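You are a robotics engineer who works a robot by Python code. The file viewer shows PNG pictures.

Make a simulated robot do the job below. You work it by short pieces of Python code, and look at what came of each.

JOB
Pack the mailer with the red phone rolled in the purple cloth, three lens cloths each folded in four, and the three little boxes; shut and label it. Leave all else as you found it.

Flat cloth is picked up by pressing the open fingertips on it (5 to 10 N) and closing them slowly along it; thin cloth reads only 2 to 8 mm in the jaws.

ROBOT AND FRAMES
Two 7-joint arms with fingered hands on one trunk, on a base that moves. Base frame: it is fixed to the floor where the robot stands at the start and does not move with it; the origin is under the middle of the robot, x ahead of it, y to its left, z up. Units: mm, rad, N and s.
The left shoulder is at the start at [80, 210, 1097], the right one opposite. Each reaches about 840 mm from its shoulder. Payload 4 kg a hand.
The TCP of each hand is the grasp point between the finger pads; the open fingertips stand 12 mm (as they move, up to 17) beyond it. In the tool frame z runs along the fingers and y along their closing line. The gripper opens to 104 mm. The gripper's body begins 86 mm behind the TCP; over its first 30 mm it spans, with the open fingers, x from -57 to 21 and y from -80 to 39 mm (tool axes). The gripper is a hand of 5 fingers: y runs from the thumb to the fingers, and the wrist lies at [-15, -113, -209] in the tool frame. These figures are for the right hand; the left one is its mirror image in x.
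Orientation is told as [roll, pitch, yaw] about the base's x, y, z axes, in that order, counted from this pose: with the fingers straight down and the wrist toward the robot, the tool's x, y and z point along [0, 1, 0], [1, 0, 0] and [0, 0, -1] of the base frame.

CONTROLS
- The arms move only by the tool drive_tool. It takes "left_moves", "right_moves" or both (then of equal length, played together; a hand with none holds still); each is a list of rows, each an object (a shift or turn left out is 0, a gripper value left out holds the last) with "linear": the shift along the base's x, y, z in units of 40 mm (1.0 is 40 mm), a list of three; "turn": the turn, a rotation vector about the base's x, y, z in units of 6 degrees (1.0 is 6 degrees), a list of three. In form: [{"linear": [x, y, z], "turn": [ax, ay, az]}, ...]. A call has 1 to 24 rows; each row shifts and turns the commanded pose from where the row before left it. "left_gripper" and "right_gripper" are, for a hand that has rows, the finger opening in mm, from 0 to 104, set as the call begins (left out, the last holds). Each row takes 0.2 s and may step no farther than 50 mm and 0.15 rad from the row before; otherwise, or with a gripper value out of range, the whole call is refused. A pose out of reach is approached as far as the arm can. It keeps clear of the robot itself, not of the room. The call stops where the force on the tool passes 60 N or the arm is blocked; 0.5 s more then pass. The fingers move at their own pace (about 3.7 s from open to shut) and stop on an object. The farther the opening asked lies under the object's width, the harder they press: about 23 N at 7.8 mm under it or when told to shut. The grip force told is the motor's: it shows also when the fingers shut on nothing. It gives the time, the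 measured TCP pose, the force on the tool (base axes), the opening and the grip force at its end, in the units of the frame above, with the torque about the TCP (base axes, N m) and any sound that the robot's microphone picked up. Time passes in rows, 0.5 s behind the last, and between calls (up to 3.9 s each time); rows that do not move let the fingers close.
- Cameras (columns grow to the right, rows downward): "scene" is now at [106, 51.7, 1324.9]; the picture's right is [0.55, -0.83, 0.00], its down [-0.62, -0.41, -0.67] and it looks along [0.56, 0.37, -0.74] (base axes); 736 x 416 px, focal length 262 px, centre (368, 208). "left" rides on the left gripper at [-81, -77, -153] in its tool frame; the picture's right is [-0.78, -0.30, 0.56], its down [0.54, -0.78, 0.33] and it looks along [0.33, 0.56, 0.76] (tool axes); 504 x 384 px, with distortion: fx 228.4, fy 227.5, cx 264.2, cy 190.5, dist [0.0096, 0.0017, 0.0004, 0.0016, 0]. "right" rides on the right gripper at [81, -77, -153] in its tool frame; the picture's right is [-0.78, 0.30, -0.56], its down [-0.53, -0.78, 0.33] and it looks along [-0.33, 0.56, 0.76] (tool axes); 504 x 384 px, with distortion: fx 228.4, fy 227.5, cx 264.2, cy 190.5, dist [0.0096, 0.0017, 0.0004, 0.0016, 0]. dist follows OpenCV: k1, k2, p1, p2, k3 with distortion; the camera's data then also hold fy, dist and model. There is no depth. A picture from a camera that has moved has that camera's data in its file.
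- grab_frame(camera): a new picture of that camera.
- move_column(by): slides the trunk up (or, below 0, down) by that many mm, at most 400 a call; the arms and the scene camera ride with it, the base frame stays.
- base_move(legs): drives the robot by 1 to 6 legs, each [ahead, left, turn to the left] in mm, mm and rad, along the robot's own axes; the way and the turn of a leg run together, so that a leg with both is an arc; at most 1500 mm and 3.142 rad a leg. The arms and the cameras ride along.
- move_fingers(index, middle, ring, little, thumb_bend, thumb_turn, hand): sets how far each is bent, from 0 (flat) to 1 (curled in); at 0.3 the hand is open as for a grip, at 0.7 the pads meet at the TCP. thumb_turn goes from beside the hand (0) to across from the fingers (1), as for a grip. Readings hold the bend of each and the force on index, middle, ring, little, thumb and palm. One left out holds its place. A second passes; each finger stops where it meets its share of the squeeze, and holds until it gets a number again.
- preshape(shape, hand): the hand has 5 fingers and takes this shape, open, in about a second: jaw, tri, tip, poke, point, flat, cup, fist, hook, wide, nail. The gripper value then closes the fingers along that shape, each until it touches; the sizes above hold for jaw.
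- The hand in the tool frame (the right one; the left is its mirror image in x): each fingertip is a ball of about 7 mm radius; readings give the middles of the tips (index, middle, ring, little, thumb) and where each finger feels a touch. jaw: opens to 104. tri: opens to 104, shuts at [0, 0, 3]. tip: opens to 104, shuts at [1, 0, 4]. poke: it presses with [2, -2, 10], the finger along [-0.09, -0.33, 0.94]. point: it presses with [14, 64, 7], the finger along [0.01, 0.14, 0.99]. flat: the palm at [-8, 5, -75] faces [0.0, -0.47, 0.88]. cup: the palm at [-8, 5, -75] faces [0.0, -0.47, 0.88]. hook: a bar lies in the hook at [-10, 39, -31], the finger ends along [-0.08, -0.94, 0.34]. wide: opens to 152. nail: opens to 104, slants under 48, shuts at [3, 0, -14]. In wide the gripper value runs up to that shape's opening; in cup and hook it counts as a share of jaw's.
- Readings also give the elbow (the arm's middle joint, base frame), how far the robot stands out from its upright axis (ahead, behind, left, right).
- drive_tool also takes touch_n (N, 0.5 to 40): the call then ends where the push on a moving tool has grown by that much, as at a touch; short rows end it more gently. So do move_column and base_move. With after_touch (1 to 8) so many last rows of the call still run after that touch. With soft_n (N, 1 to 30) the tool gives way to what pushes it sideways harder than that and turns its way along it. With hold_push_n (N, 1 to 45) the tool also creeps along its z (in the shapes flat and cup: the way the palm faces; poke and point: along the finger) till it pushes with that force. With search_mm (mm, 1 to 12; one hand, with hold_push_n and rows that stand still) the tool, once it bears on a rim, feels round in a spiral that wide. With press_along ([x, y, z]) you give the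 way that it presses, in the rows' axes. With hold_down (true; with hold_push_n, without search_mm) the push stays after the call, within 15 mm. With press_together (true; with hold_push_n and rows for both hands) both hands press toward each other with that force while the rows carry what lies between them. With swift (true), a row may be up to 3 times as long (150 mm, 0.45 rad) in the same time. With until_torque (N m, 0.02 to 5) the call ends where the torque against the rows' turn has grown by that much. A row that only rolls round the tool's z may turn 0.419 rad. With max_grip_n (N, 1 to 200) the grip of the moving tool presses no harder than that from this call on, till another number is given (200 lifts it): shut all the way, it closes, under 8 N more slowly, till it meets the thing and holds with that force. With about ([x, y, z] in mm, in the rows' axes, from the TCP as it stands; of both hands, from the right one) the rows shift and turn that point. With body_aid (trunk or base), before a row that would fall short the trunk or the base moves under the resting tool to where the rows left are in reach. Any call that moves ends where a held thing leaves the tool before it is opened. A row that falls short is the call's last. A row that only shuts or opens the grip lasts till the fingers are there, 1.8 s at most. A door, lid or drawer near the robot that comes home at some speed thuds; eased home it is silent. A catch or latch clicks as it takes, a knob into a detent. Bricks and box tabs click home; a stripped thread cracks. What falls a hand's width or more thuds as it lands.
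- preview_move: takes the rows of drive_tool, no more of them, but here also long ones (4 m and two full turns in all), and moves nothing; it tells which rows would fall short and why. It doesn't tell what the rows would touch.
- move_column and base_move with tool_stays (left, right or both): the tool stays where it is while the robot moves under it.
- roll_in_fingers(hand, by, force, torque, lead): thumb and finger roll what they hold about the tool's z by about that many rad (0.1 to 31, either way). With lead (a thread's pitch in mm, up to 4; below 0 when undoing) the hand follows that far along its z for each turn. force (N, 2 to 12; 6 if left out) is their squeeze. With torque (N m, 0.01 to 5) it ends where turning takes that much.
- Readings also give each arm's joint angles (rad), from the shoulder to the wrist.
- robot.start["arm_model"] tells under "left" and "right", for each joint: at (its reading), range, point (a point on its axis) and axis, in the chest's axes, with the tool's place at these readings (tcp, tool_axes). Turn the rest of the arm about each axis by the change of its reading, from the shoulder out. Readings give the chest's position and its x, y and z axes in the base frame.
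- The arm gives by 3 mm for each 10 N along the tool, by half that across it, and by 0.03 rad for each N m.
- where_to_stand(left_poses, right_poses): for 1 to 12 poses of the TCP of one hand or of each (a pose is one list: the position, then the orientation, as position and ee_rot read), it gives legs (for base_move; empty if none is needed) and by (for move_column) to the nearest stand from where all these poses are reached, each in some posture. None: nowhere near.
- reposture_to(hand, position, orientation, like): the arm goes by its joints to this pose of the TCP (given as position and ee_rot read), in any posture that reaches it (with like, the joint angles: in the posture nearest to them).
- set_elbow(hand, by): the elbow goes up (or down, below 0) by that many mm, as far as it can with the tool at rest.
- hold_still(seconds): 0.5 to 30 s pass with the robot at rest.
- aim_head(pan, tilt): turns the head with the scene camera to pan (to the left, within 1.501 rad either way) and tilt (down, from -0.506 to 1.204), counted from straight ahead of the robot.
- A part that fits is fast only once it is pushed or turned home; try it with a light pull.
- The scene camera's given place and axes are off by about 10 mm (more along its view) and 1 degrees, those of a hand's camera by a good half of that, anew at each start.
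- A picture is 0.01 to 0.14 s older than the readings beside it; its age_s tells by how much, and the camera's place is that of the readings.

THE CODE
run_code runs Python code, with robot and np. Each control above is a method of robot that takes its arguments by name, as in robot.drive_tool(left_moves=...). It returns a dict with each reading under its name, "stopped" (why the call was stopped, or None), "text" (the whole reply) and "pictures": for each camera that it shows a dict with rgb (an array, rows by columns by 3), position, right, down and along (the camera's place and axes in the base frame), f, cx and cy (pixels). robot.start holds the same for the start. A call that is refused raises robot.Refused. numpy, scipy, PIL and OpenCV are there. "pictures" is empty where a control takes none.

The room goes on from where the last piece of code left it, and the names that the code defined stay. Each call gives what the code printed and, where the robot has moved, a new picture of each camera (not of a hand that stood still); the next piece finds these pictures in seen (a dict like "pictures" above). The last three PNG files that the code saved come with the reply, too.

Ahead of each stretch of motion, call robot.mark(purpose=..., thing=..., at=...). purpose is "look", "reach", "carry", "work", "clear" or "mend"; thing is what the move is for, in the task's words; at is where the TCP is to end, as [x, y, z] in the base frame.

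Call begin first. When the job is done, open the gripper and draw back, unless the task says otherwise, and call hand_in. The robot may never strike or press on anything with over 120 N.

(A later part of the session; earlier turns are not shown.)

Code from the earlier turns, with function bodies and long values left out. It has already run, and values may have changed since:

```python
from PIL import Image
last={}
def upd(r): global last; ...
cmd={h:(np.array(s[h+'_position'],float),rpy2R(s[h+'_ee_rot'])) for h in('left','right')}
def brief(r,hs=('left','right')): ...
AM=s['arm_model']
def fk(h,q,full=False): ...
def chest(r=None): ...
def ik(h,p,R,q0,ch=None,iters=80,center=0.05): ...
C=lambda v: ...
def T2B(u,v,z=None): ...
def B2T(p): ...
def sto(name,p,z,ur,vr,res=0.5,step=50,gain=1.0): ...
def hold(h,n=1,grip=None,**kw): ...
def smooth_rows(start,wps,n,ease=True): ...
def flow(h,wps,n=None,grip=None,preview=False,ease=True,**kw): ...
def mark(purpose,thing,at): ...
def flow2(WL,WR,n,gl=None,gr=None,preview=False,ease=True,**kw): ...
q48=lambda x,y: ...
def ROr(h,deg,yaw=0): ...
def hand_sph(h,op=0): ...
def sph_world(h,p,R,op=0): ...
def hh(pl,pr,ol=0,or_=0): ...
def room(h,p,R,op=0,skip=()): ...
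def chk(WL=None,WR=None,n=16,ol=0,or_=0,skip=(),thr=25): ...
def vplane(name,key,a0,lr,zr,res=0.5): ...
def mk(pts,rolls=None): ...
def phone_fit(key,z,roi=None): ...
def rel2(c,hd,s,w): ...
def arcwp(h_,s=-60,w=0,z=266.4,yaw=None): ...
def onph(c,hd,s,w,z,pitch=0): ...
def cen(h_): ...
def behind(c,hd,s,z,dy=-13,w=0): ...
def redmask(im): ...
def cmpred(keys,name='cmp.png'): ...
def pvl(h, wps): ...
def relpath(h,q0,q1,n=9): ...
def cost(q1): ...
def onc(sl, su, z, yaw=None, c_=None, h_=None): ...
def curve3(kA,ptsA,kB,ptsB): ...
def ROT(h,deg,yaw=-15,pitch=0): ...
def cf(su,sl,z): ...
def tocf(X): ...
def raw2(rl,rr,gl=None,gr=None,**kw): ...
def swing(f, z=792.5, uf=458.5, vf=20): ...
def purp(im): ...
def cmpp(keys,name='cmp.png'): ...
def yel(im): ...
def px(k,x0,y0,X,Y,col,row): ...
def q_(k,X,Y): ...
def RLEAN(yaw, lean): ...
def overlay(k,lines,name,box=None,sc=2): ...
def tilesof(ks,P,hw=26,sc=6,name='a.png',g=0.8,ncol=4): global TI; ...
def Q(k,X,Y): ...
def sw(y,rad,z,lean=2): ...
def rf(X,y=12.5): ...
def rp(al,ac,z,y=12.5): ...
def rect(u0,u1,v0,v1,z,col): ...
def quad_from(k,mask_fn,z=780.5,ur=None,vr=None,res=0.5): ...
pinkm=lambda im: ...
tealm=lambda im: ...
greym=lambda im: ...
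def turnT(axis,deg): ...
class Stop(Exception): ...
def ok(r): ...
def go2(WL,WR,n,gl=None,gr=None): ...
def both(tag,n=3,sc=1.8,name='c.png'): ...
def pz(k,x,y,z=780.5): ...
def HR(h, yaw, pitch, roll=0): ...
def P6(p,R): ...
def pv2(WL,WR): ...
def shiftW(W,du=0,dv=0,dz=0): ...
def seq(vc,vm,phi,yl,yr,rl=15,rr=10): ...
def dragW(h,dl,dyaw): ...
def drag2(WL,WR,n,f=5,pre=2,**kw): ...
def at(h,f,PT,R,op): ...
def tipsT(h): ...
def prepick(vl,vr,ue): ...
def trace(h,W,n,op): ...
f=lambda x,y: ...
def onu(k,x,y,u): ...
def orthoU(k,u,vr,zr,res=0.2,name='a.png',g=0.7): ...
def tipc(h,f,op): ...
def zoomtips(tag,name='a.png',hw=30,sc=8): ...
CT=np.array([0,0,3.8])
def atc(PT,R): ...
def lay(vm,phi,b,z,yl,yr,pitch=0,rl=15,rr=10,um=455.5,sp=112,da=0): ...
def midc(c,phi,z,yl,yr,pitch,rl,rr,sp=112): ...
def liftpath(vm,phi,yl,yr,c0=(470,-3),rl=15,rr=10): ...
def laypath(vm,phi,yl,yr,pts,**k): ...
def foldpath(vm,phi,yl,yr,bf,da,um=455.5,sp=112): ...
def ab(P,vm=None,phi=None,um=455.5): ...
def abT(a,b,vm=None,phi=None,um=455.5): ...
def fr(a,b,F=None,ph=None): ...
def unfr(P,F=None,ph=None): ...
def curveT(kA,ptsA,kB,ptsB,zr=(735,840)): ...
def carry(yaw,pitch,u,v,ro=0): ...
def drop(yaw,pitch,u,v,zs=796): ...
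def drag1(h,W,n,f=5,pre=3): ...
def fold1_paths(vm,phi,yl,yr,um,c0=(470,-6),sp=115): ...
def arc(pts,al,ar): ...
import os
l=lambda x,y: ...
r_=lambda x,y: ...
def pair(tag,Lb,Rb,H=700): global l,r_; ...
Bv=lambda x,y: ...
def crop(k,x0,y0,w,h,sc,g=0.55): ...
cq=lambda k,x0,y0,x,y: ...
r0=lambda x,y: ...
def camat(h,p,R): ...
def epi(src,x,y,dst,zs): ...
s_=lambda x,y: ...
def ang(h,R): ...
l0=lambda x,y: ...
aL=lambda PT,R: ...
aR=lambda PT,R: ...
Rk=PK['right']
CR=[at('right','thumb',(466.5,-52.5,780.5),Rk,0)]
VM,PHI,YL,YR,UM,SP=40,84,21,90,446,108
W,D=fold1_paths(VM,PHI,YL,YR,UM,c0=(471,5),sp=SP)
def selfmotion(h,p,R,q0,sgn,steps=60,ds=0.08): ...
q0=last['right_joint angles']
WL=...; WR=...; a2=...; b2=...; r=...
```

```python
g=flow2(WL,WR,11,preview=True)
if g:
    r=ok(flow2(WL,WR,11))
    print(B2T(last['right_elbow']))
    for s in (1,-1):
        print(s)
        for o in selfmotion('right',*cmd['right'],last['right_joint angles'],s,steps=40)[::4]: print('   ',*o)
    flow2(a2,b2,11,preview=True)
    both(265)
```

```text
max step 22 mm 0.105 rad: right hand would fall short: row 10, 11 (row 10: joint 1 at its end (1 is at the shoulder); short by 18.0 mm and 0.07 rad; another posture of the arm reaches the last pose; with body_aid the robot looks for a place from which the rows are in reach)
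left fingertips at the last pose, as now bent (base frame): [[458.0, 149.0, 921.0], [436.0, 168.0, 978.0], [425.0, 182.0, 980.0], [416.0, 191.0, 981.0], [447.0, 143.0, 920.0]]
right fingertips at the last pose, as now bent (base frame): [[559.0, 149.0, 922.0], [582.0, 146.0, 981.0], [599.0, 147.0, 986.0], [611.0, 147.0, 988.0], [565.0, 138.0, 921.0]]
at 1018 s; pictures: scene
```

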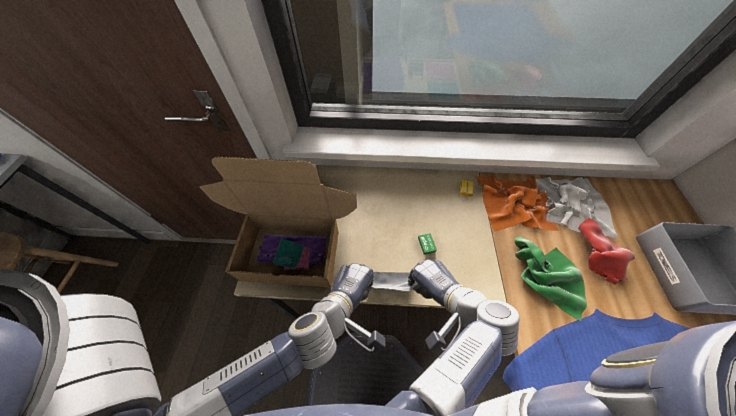

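```python
PR_=smooth_rows(cmd['right'],WR,11)[2]; PL_=smooth_rows(cmd['left'],WL,11)[2]
q=np.array(last['right_joint angles']); 
for i,(p,R) in enumerate(PR_):
    q,err,mg,j,el,wr=ik('right',p,R,q,None,iters=30,center=0)
    print(i,B2T(p).round(),ang('right',R),q.round(2),B2T(el).round(),round(err,1))
    if i in (4,6,8):
        for o in selfmotion('right',p,R,q,-1,steps=30)[::4]: print('       ',*o)
```

```text
0 [510. -48. 872.] [36. 15.  5.] [ 1.3 -0.8 -0.4  1.9  0.6 -1.3 -1.8] [ 211.   50. 1137.] 0.0
1 [517. -46. 879.] [38.7 13.9  5.1] [ 1.3 -0.8 -0.5  1.9  0.6 -1.4 -1.7] [ 213.   42. 1129.] 0.0
2 [531. -41. 894.] [44.  11.6  5.5] [ 1.3 -0.7 -0.6  1.9  0.5 -1.4 -1.6] [ 218.   25. 1110.] 0.0
3 [544. -34. 907.] [49.4  9.4  6.1] [ 1.3 -0.6 -0.8  1.9  0.4 -1.5 -1.4] [ 227.    3. 1091.] 0.0
4 [553. -25. 916.] [54.7  7.2  6.9] [ 1.4 -0.5 -1.   1.9  0.4 -1.6 -1.3] [ 239.  -23. 1074.] 0.0
        [ 1.4 -0.5 -1.   1.9  0.4 -1.6 -1.3] [ 239.  -23. 1074.] 0.43 6
        [ 1.1 -0.4 -0.9  1.9  0.5 -1.5 -1.2] [ 224.  -63. 1058.] 0.49 6
        [ 0.9 -0.3 -0.7  1.9  0.6 -1.5 -1.1] [ 216.  -96. 1050.] 0.55 6
        [ 0.7 -0.2 -0.6  1.9  0.6 -1.4 -1. ] [ 212. -119. 1047.] 0.59 6
        [ 0.4 -0.2 -0.4  1.9  0.6 -1.4 -1. ] [ 211. -137. 1045.] 0.62 6
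        [ 0.2 -0.2 -0.2  1.9  0.7 -1.4 -1. ] [ 210. -153. 1044.] 0.65 6
        [-0.1 -0.2  0.   1.9  0.7 -1.3 -0.9] [ 210. -167. 1044.] 0.66 4
        [-0.3 -0.2  0.2  1.9  0.7 -1.3 -0.9] [ 211. -182. 1044.] 0.66 4
5 [559. -14. 921.] [60.   5.1  7.9] [ 1.4 -0.4 -1.2  1.9  0.4 -1.6 -1.2] [ 252.  -49. 1059.] 0.0
6 [563.  -1. 922.] [65.7  4.   8.2] [ 1.6 -0.3 -1.4  1.8  0.4 -1.7 -1.2] [ 264.  -71. 1050.] 0.0
        [ 1.6 -0.3 -1.4  1.8  0.4 -1.7 -1.2] [ 264.  -71. 1050.] 0.32 1
        [ 1.4 -0.1 -1.4  1.8  0.6 -1.6 -1. ] [ 260. -125. 1038.] 0.44 6
        [ 1.2 -0.1 -1.3  1.8  0.6 -1.5 -1. ] [ 261. -152. 1035.] 0.48 6
        [ 1.  -0.  -1.1  1.8  0.7 -1.5 -1. ] [ 262. -159. 1035.] 0.5 6
        [ 0.7 -0.  -0.8  1.8  0.7 -1.5 -0.9] [ 262. -161. 1035.] 0.5 6
        [ 0.5 -0.  -0.6  1.8  0.7 -1.5 -0.9] [ 262. -163. 1035.] 0.51 6
        [ 0.3 -0.  -0.4  1.8  0.7 -1.5 -0.9] [ 262. -164. 1035.] 0.51 6
        [ 0.1 -0.  -0.1  1.8  0.7 -1.5 -0.9] [ 262. -165. 1035.] 0.51 6
7 [566.  16. 923.] [71.5  3.   8.4] [ 1.7 -0.3 -1.7  1.7  0.4 -1.7 -1.2] [ 280.  -77. 1047.] 0.0
8 [569.  35. 924.] [77.3  2.   8.8] [ 1.9 -0.4 -1.8  1.7  0.3 -1.8 -1.3] [ 298.  -54. 1055.] 1.0
        [ 1.9 -0.4 -1.8  1.7  0.3 -1.8 -1.3] [ 298.  -53. 1056.] 0.01 1
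        [ 1.8 -0.5 -1.6  1.7  0.2 -1.8 -1.4] [ 303.  -12. 1076.] 0.05 1
        [ 1.8 -0.7 -1.5  1.7 -0.  -1.8 -1.6] [ 313.   28. 1105.] 0.05 1
9 [573.  56. 925.] [83.1  1.1  9.3] [ 1.9 -0.6 -1.8  1.6  0.1 -1.8 -1.4] [ 311.   -8. 1079.] 16.6
10 [575.  75. 925.] [87.7  0.3  9.8] [ 1.9 -0.7 -1.7  1.5 -0.  -1.8 -1.6] [ 320.   22. 1101.] 27.4
11 [576.  85. 925.] [90. -0. 10.] [ 1.9 -0.8 -1.7  1.5 -0.1 -1.8 -1.6] [ 324.   39. 1116.] 31.2
at 1018 s; pictures: none, as the robot has not moved
```

```python
if flow2([PL_[4]],[PR_[4]],5,preview=True):
    r=ok(flow2([PL_[4]],[PR_[4]],5)); print(B2T(last['right_elbow']))
    r=upd(robot.set_elbow(hand='right',by=-float(last['right_elbow'][2]-1040))); brief(r,('right',)); print(last['right_joint angles'],B2T(last['right_elbow']))
    WL2=[PL_[7],WL[-1]]; WR2=[PR_[7],WR[-1]]
    flow2(WL2,WR2,8,preview=True); flow2(WL2+a2,WR2+b2,22,preview=True)
```

```text
max step 18 mm 0.099 rad: every row is in reach
t 1019.4 stopped: None
left pos [481.1, 125.7, 919.2] rot [-0.22, -0.112, 0.084] F [1.1, -0.2, 0.7] T [0.06, 0.02, 0.04] open 0.0 grip 11.9 ff [0.0, 0.0, 0.0, 0.0, 0.1, 0.0] elb [131.0, 389.0, 1081.0]
right pos [552.2, 35.8, 916.3] rot [0.126, -0.124, 1.052] F [1.8, -1.3, -0.4] T [-0.05, 0.3, 0.22] open 0.0 grip 11.8 ff [0.0, 0.1, 0.0, 0.0, 0.0, 0.0] elb [240.0, 4.0, 1073.0]
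  > left joints allow a turn about the tool's z of: [0.349, -1.222]
  > right joints allow a turn about the tool's z of: [1.222, -3.491]
   left T: [492.   72.1 919.2] q [-0.777, -0.496, -0.159, 2.082, 2.536, 0.984, -2.033]
   right T: [552.8 -25.  916.3] q [1.361, -0.475, -0.977, 1.904, 0.389, -1.587, -1.337]
[ 239.   -22.4 1073. ]
t 1021.1 stopped: None
right pos [552.3, 35.3, 916.3] rot [0.126, -0.127, 1.049] F [-1.2, 0.2, 0.3] T [-0.18, 0.01, -0.06] open 0.0 grip 12.2 ff [0.0, 0.0, 0.0, 0.0, 0.0, 0.0] elb [223.0, -102.0, 1046.0]
[0.555, -0.222, -0.461, 1.906, 0.628, -1.41, -1.03] [ 210.5 -125.9 1046. ]
max step 20 mm 0.097 rad: every row is in reach
max step 21 mm 0.055 rad: every row is in reach
at 1021 s; pictures: scene, right, left
```

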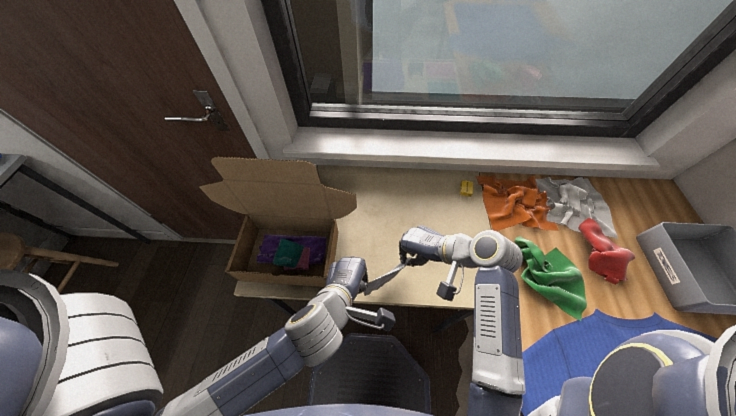

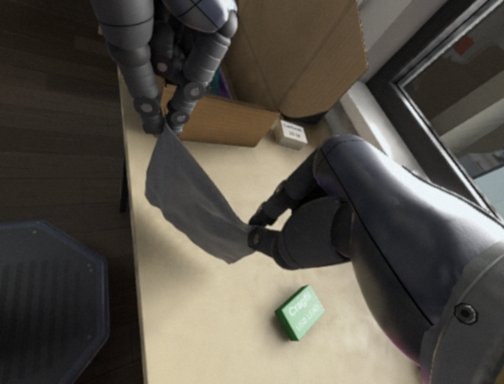

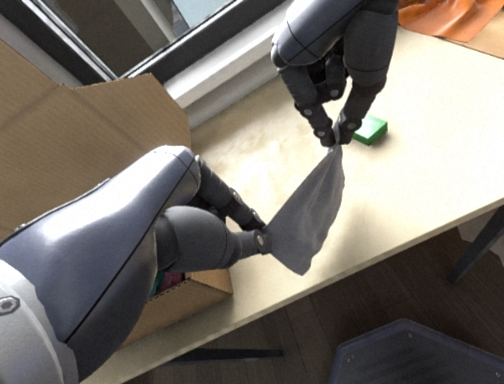

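```python
chk(WL2+a2,WR2+b2,22)
r=ok(flow2(WL2,WR2,8)); both(265,name='b.png')
if not r['stopped'] and min(last['left_grip_force'],last['right_grip_force'])>6 and flow2(a2,b2,11,preview=True): r=ok(flow2(a2,b2,11))
both(266); 
sto('a.png',C('R266'),780.5,(420,640),(-110,110),0.3,20); sto('t.png',C('L266'),780.5,(420,640),(-110,110),0.3,20)
im=np.hstack([np.array(Image.open('t.png')),np.array(Image.open('a.png'))]); Image.fromarray(im).save('o3.png'); os.remove('a.png'); os.remove('t.png')
```

```text
hand-hand min (42, 7, 7) row 6 | tcp dist [113, 112, 110, 108, 108, 109, 110, 110, 110, 110, 110, 110]
   left {}
   right {}
t 1023.2 stopped: None
left pos [452.5, 148.2, 925.7] rot [-0.297, 0.002, 0.585] F [1.8, -2.5, 2.3] T [0.33, 0.32, 0.17] open 0.0 grip 11.6 ff [0.0, 0.0, 0.1, 0.0, 0.0, 0.0] elb [120.0, 373.0, 1081.0]
right pos [563.0, 147.3, 924.9] rot [0.176, 0.0, 1.684] F [1.0, -0.9, 1.5] T [-0.09, 0.23, 0.23] open 0.0 grip 11.4 ff [0.1, 0.1, 0.0, 0.0, 0.0, 0.0] elb [403.0, -148.0, 1052.0]
  > left joints allow a turn about the tool's z of: [1.571, -0.873]
  > right joints allow a turn about the tool's z of: [2.269, -2.443]
   left T: [466.   97.7 925.7] q [-0.627, -0.503, -0.417, 2.108, 2.316, 1.321, -1.529]
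   right T: [575.8  84.6 924.9] q [0.161, 0.396, -0.721, 1.466, 0.883, -1.517, -0.895]
max step 17 mm 0.023 rad: every row is in reach
t 1026.3 stopped: None
left pos [452.0, 27.9, 819.5] rot [-0.314, -0.099, 0.443] F [-0.2, 0.3, 0.6] T [0.05, -0.03, -0.06] open 0.0 grip 11.7 ff [0.0, 0.0, 0.1, 0.0, 0.0, 0.0] elb [213.0, 329.0, 1040.0]
right pos [563.8, 26.0, 819.1] rot [0.182, -0.103, 1.665] F [-2.0, -2.2, 1.2] T [-0.05, -0.01, -0.16] open 0.0 grip 12.0 ff [0.1, 0.0, 0.1, 0.0, 0.0, 0.0] elb [332.0, -154.0, 1037.0]
  > left joints allow a turn about the tool's z of: [1.396, -4.014]
  > right joints allow a turn about the tool's z of: [2.443, -2.094]
   left T: [452.3 -21.9 819.5] q [-0.651, -0.145, -0.737, 1.484, 2.222, 1.3, -1.117]
   right T: [563.2 -36.  819.1] q [0.506, 0.18, -0.586, 1.265, 0.859, -1.55, -1.513]
at 1026 s; pictures: scene, right, left, b.png, c.png, o3.png
```

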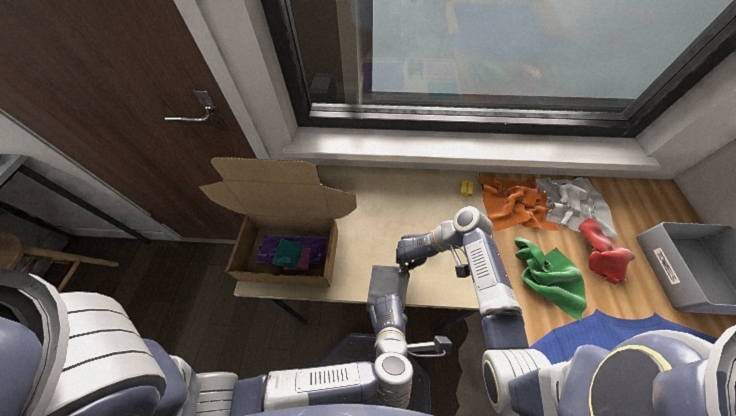

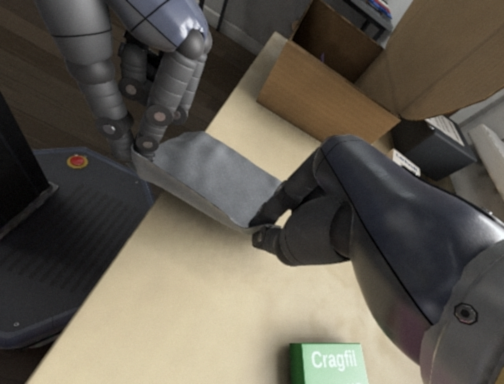

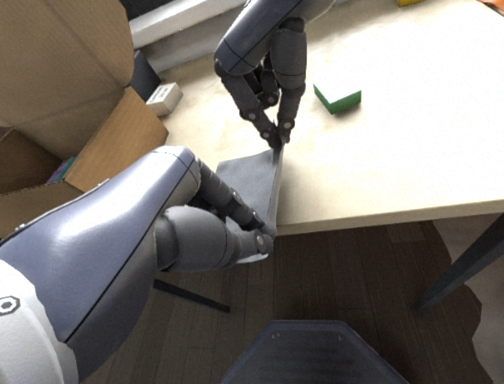

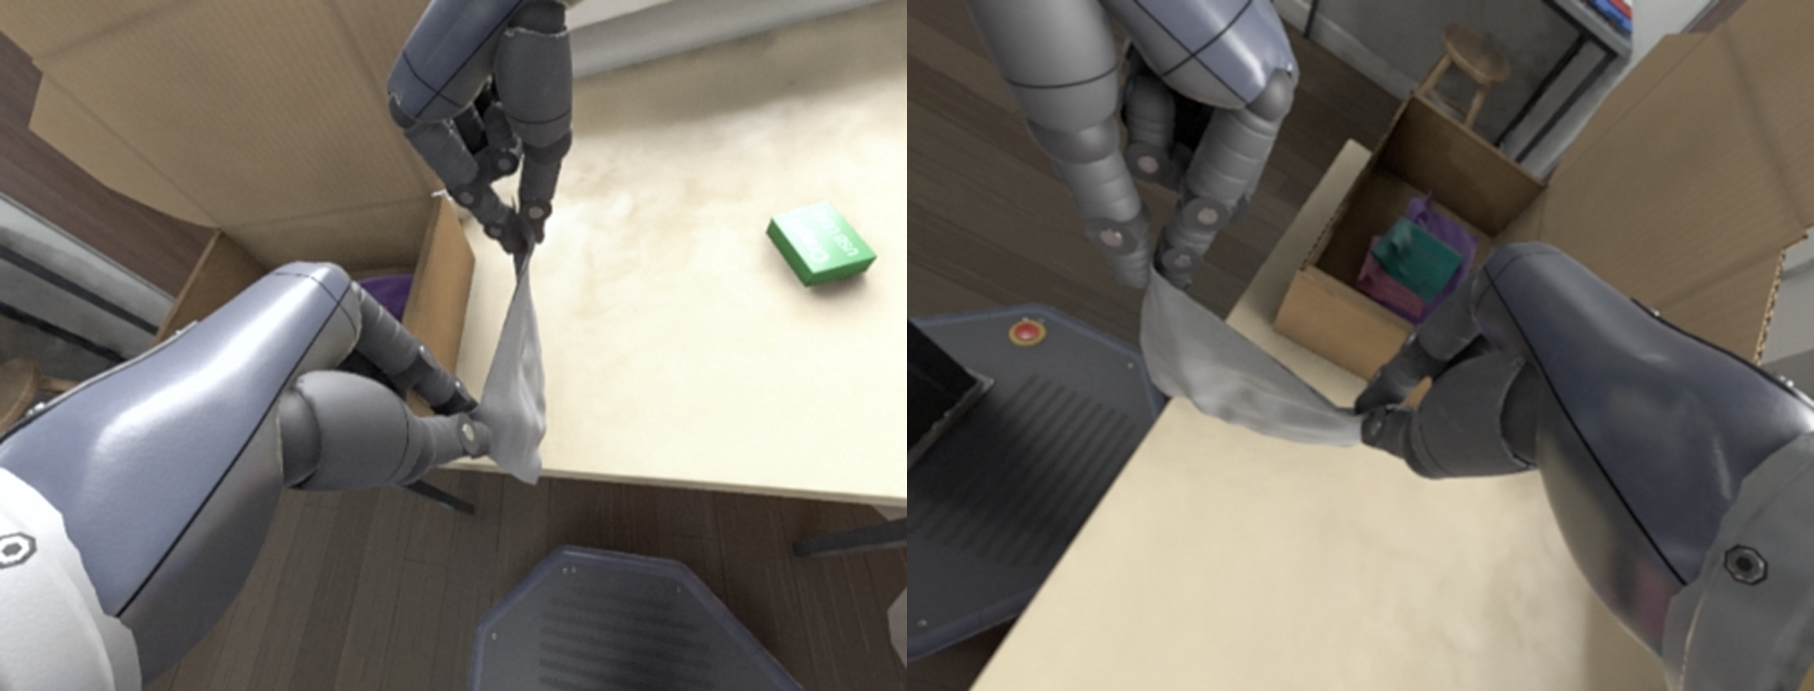

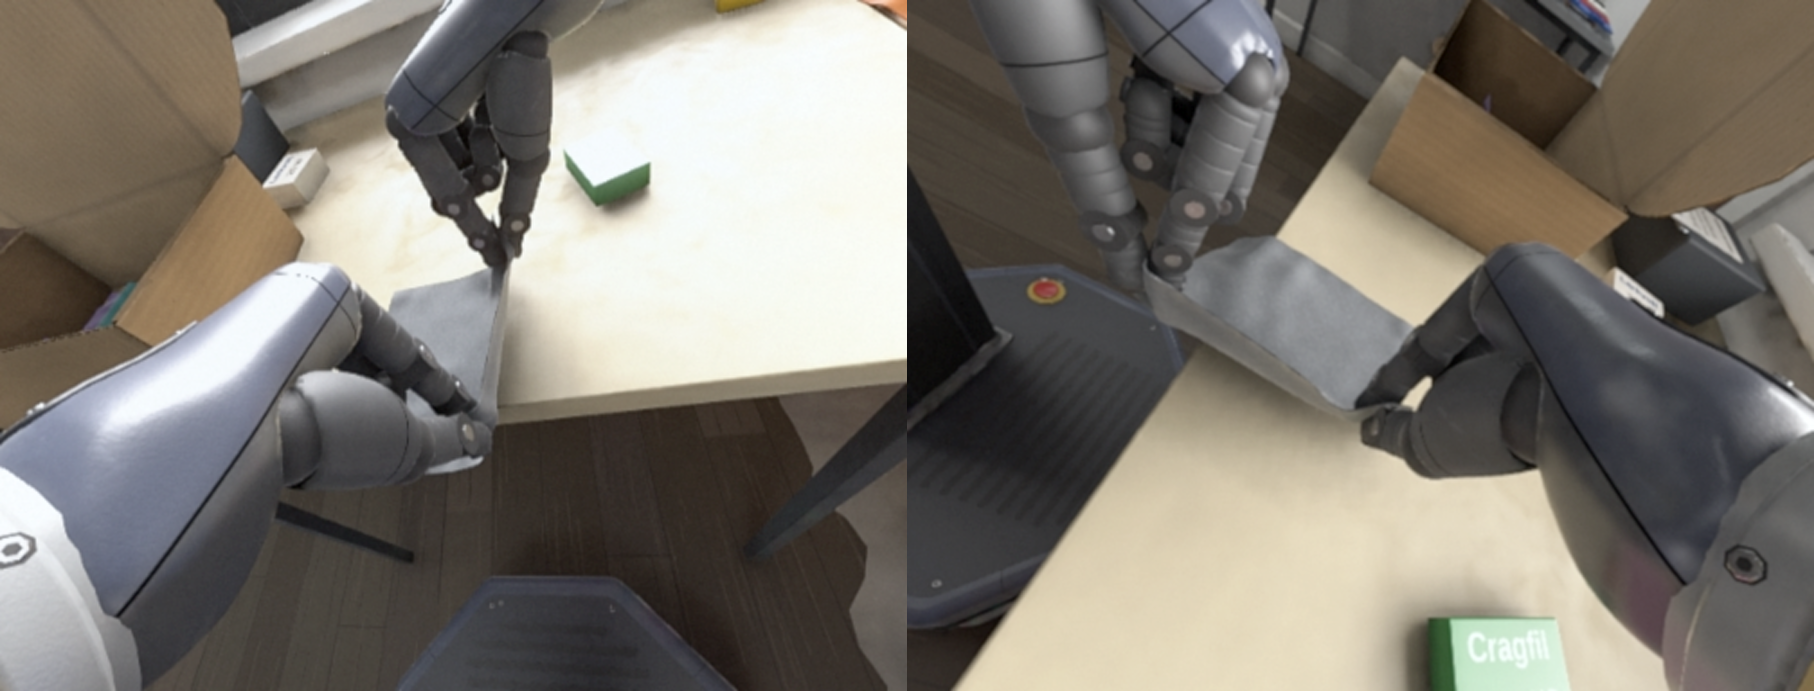

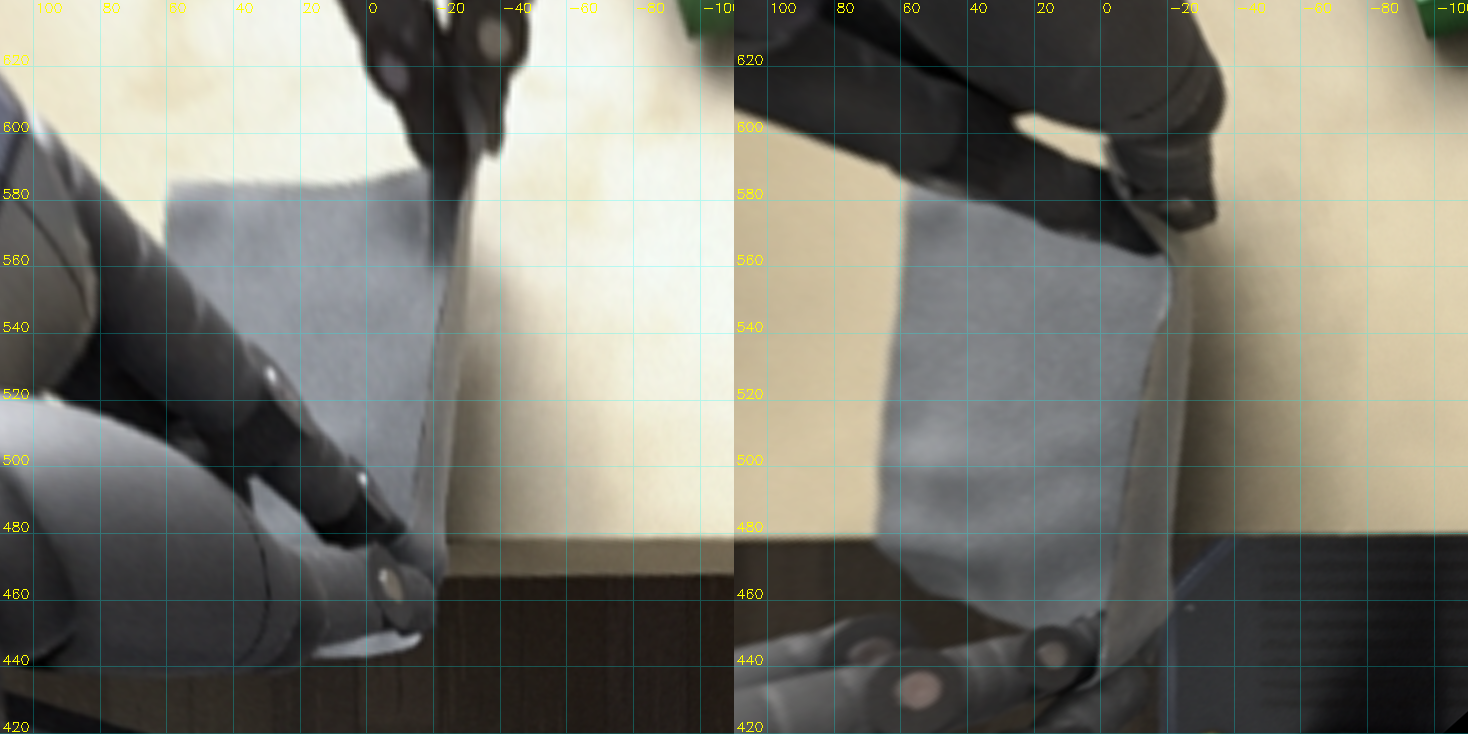

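```python
zoomtips(217); a=np.array(Image.open('a.png')); zoomtips(264); b=np.array(Image.open('a.png')); os.remove('a.png')
Image.fromarray(np.hstack([a,b])).save('z.png')
print(pz('L266',*f(391,291)),pz('R266',*f(1276-907,234)),pz('R266',*f(1412-907,328)))
print(pz('L219',*f(387,293)),pz('R219',*f(1272-907,233)),pz('R219',*f(1412-907,323)))
sto('a.png',C('L222'),783,(430,630),(-60,100),0.25,20); sto('b.png',C('R222'),783,(430,630),(-60,100),0.25,20)
im=np.hstack([np.array(Image.open('a.png')),np.array(Image.open('b.png'))]); Image.fromarray(im).save('o3.png'); os.remove('a.png'); os.remove('b.png')
```

```text
[586.5  61.8 780.5] [478.4  70.5 780.5] [583.7  55.9 780.5]
[584.9  61.8 780.5] [478.3  66.8 780.5] [583.5  58.4 780.5]
at 1026 s; pictures: z.png, o3.png
```

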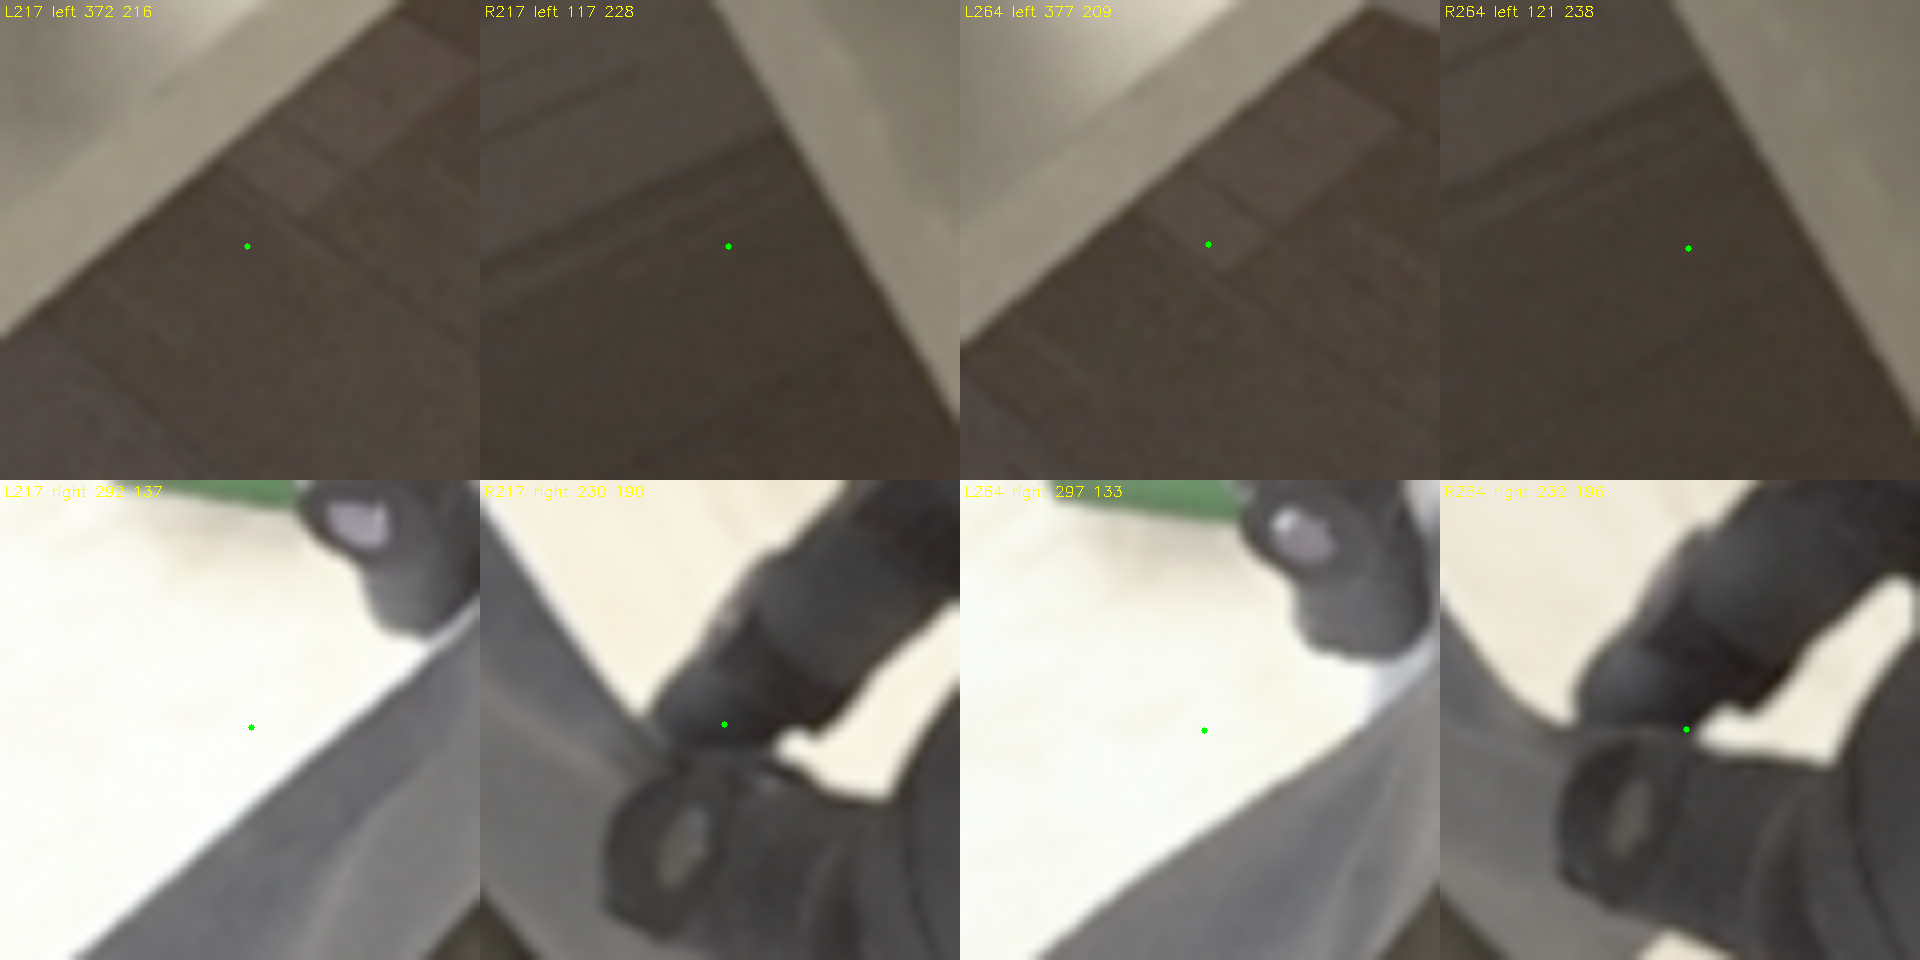

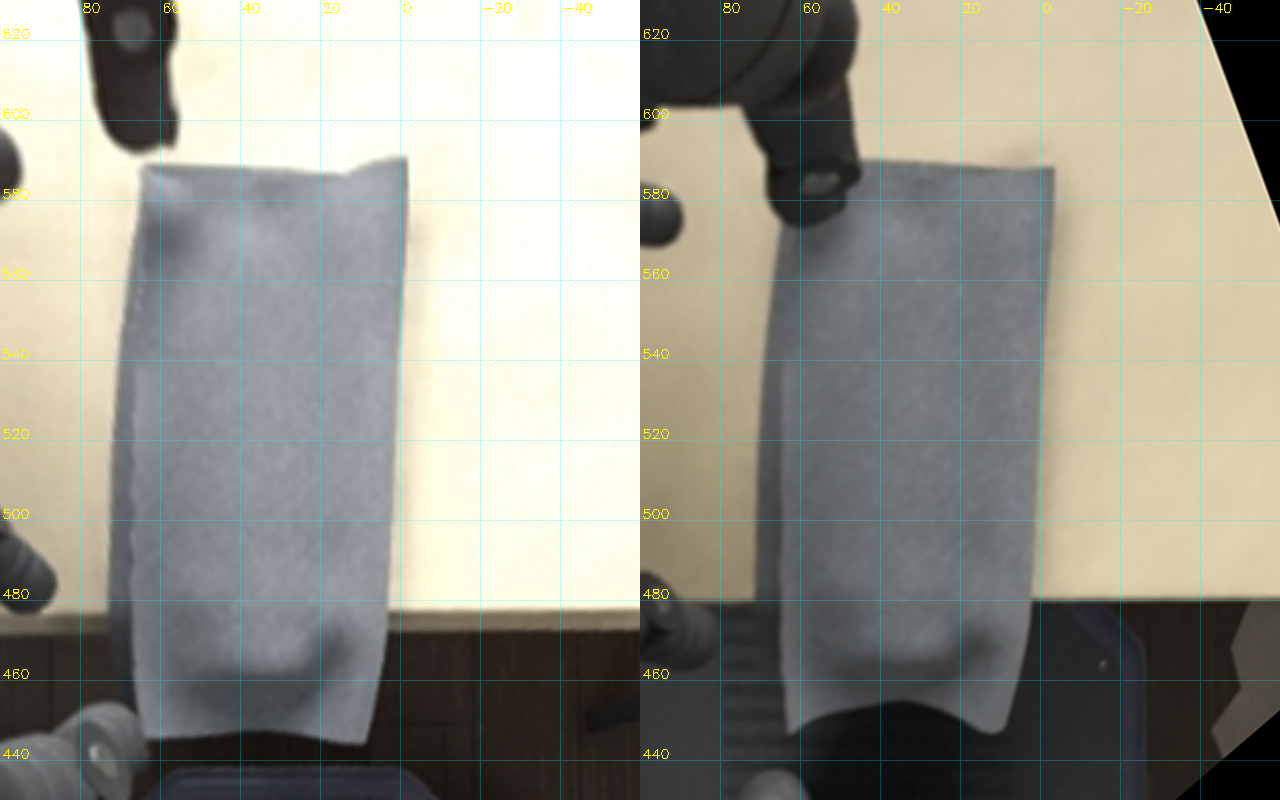

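```python
rows_=[]
for t1,t2 in ((217,219),(264,266)):
    rows_.append(np.hstack([crop('R%d'%t1,139,95,60,60,8,0.55),crop('L%d'%t1,335,110,60,60,8,0.55),crop('R%d'%t2,105,115,60,60,8,0.55),crop('L%d'%t2,250,105,60,60,8,0.55)]))
Image.fromarray(np.vstack(rows_)).save('z.png')
```

```text
at 1026 s; pictures: z.png
```

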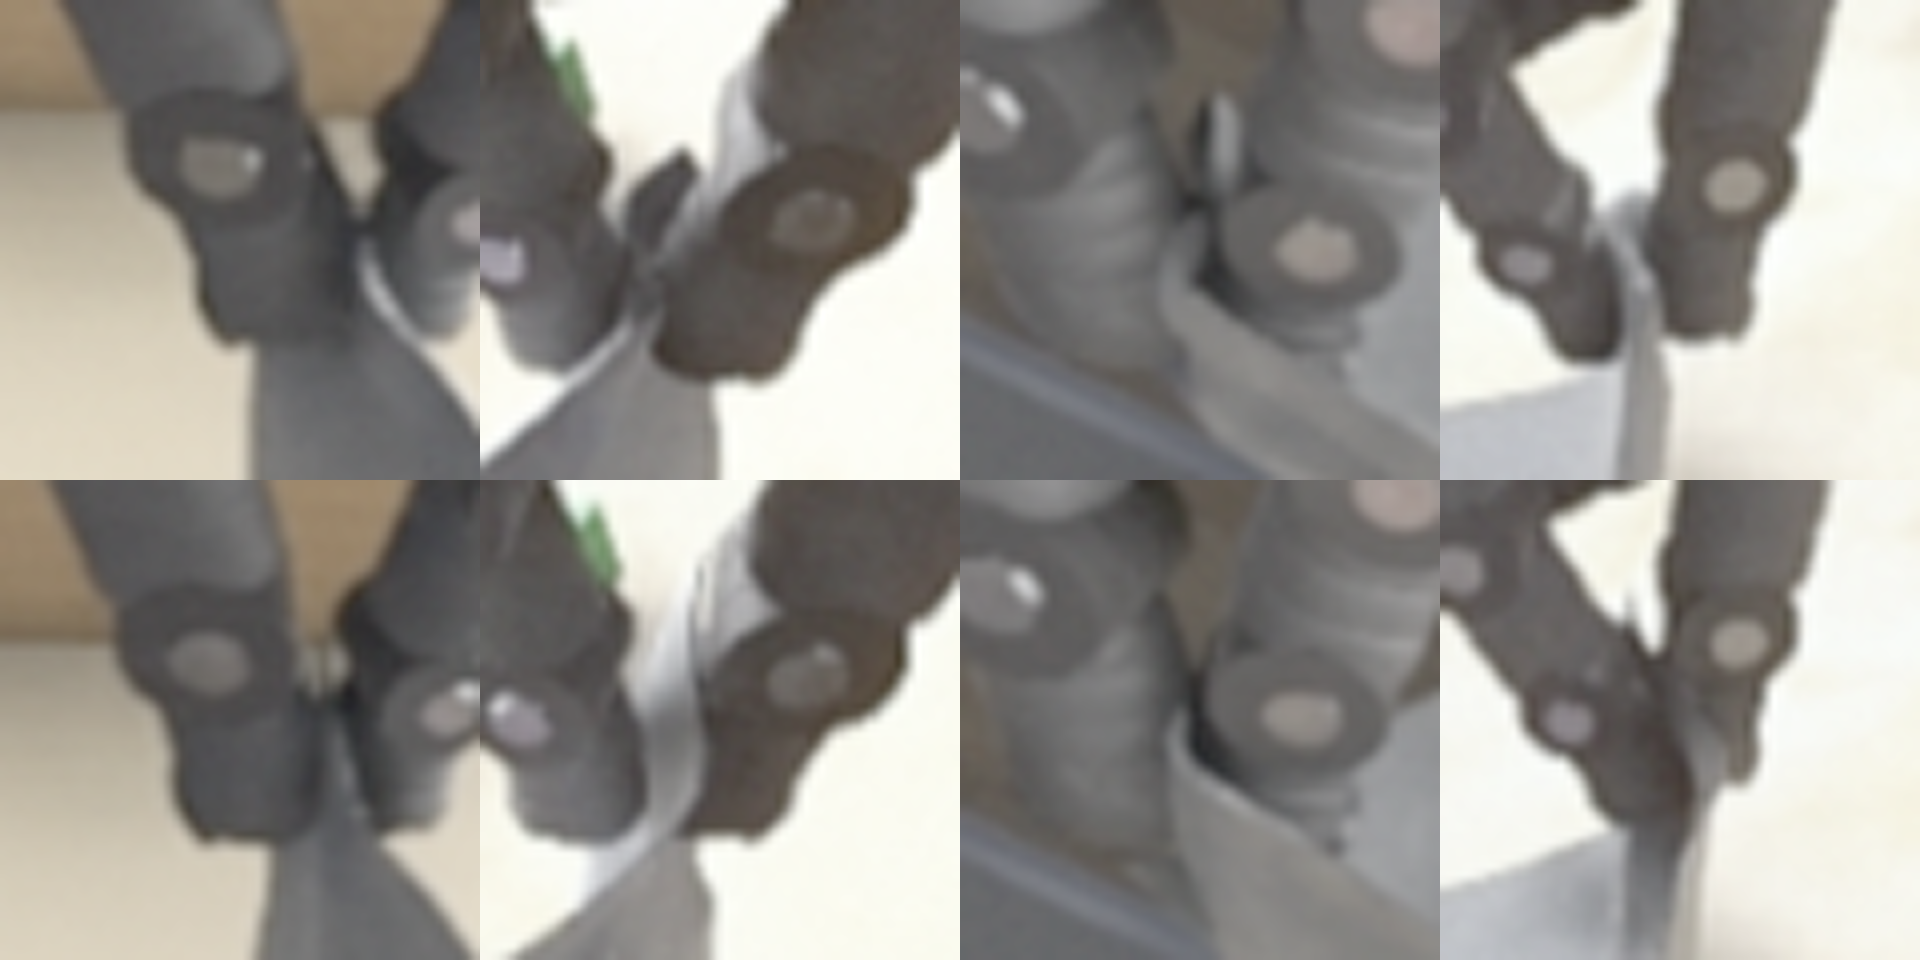

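```python
F0=np.array([444.,6.0]); PH=84.2
cl=unfr(B2T(cmd['left'][0]+cmd['left'][1]@CT)); cr=unfr(B2T(cmd['right'][0]+cmd['right'][1]@CT)); print(cl,cr)
WL,WR=arc([((-3,825,21,1),(-8,825,88,-2)),((27,809,30,-8),(19,810,90,-16))],cl[0]+1,cr[0]+1)
pl,Rl_=WL[-1]; pr,Rr_=WR[-1]
WLr=[(pl+T2B(0,5,-1),Rl_),(pl+T2B(1,30,-3),Rl_),(pl+T2B(2,50,8),Rl_)]
WRr=[(pr+T2B(0,5,-1),Rr_),(pr+T2B(2,33,-4),Rr_),(pr+T2B(3,57,9),Rr_)]
chk(WL,WR,8); g=flow2(WL+WLr,WR+WRr,18,preview=True)
if g:
    mark('work','grey lens cloth',T2B(510,25,808))
    r=ok(flow2(WL,WR,9)); both(267)
    sto('a.png',C('L267'),783,(430,630),(-60,100),0.25,20); sto('b.png',C('R267'),783,(430,630),(-60,100),0.25,20)
    im=np.hstack([np.array(Image.open('a.png')),np.array(Image.open('b.png'))])
    sto('a.png',C('L220'),783,(430,630),(-60,100),0.25,20); sto('b.png',C('R220'),783,(430,630),(-60,100),0.25,20)
    im2=np.hstack([np.array(Image.open('a.png')),np.array(Image.open('b.png'))]); Image.fromarray(np.vstack([im,im2])).save('o3.png'); os.remove('a.png'); os.remove('b.png')
```

```text
[ 14.3 -28. ] [122.3 -28.4]
hand-hand min (33, 25, 25) row 8 | tcp dist [110, 109, 109, 109, 109]
   left {'table': ((22, 1), 8)}
   right {'table': ((19, 1), 8)}
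max step 12 mm 0.034 rad: every row is in reach
t 1028.5 stopped: None
left pos [452.9, 83.3, 813.7] rot [-0.318, 0.127, 0.59] F [0.5, -0.8, -0.2] T [0.1, -0.06, 0.09] open 0.0 grip 11.6 ff [0.0, 0.0, 0.0, 0.0, 0.1, 0.0] elb [159.0, 342.0, 1055.0]
right pos [564.1, 75.1, 814.3] rot [0.182, 0.274, 1.73] F [-0.3, -0.8, -0.7] T [0.04, 0.28, 0.11] open 0.0 grip 12.3 ff [0.0, 0.1, 0.0, 0.0, 0.0, 0.0] elb [382.0, -150.0, 1046.0]
  > left joints allow a turn about the tool's z of: [1.571, -0.698]
  > right joints allow a turn about the tool's z of: [3.491, -1.396]
   left T: [459.3  33.1 813.7] q [-0.543, -0.318, -0.52, 1.665, 2.409, 1.154, -1.295]
   right T: [568.9  12.7 814.3] q [0.197, 0.323, -0.757, 1.25, 0.625, -1.459, -1.059]
at 1028 s; pictures: scene, right, left, c.png, o3.png
```

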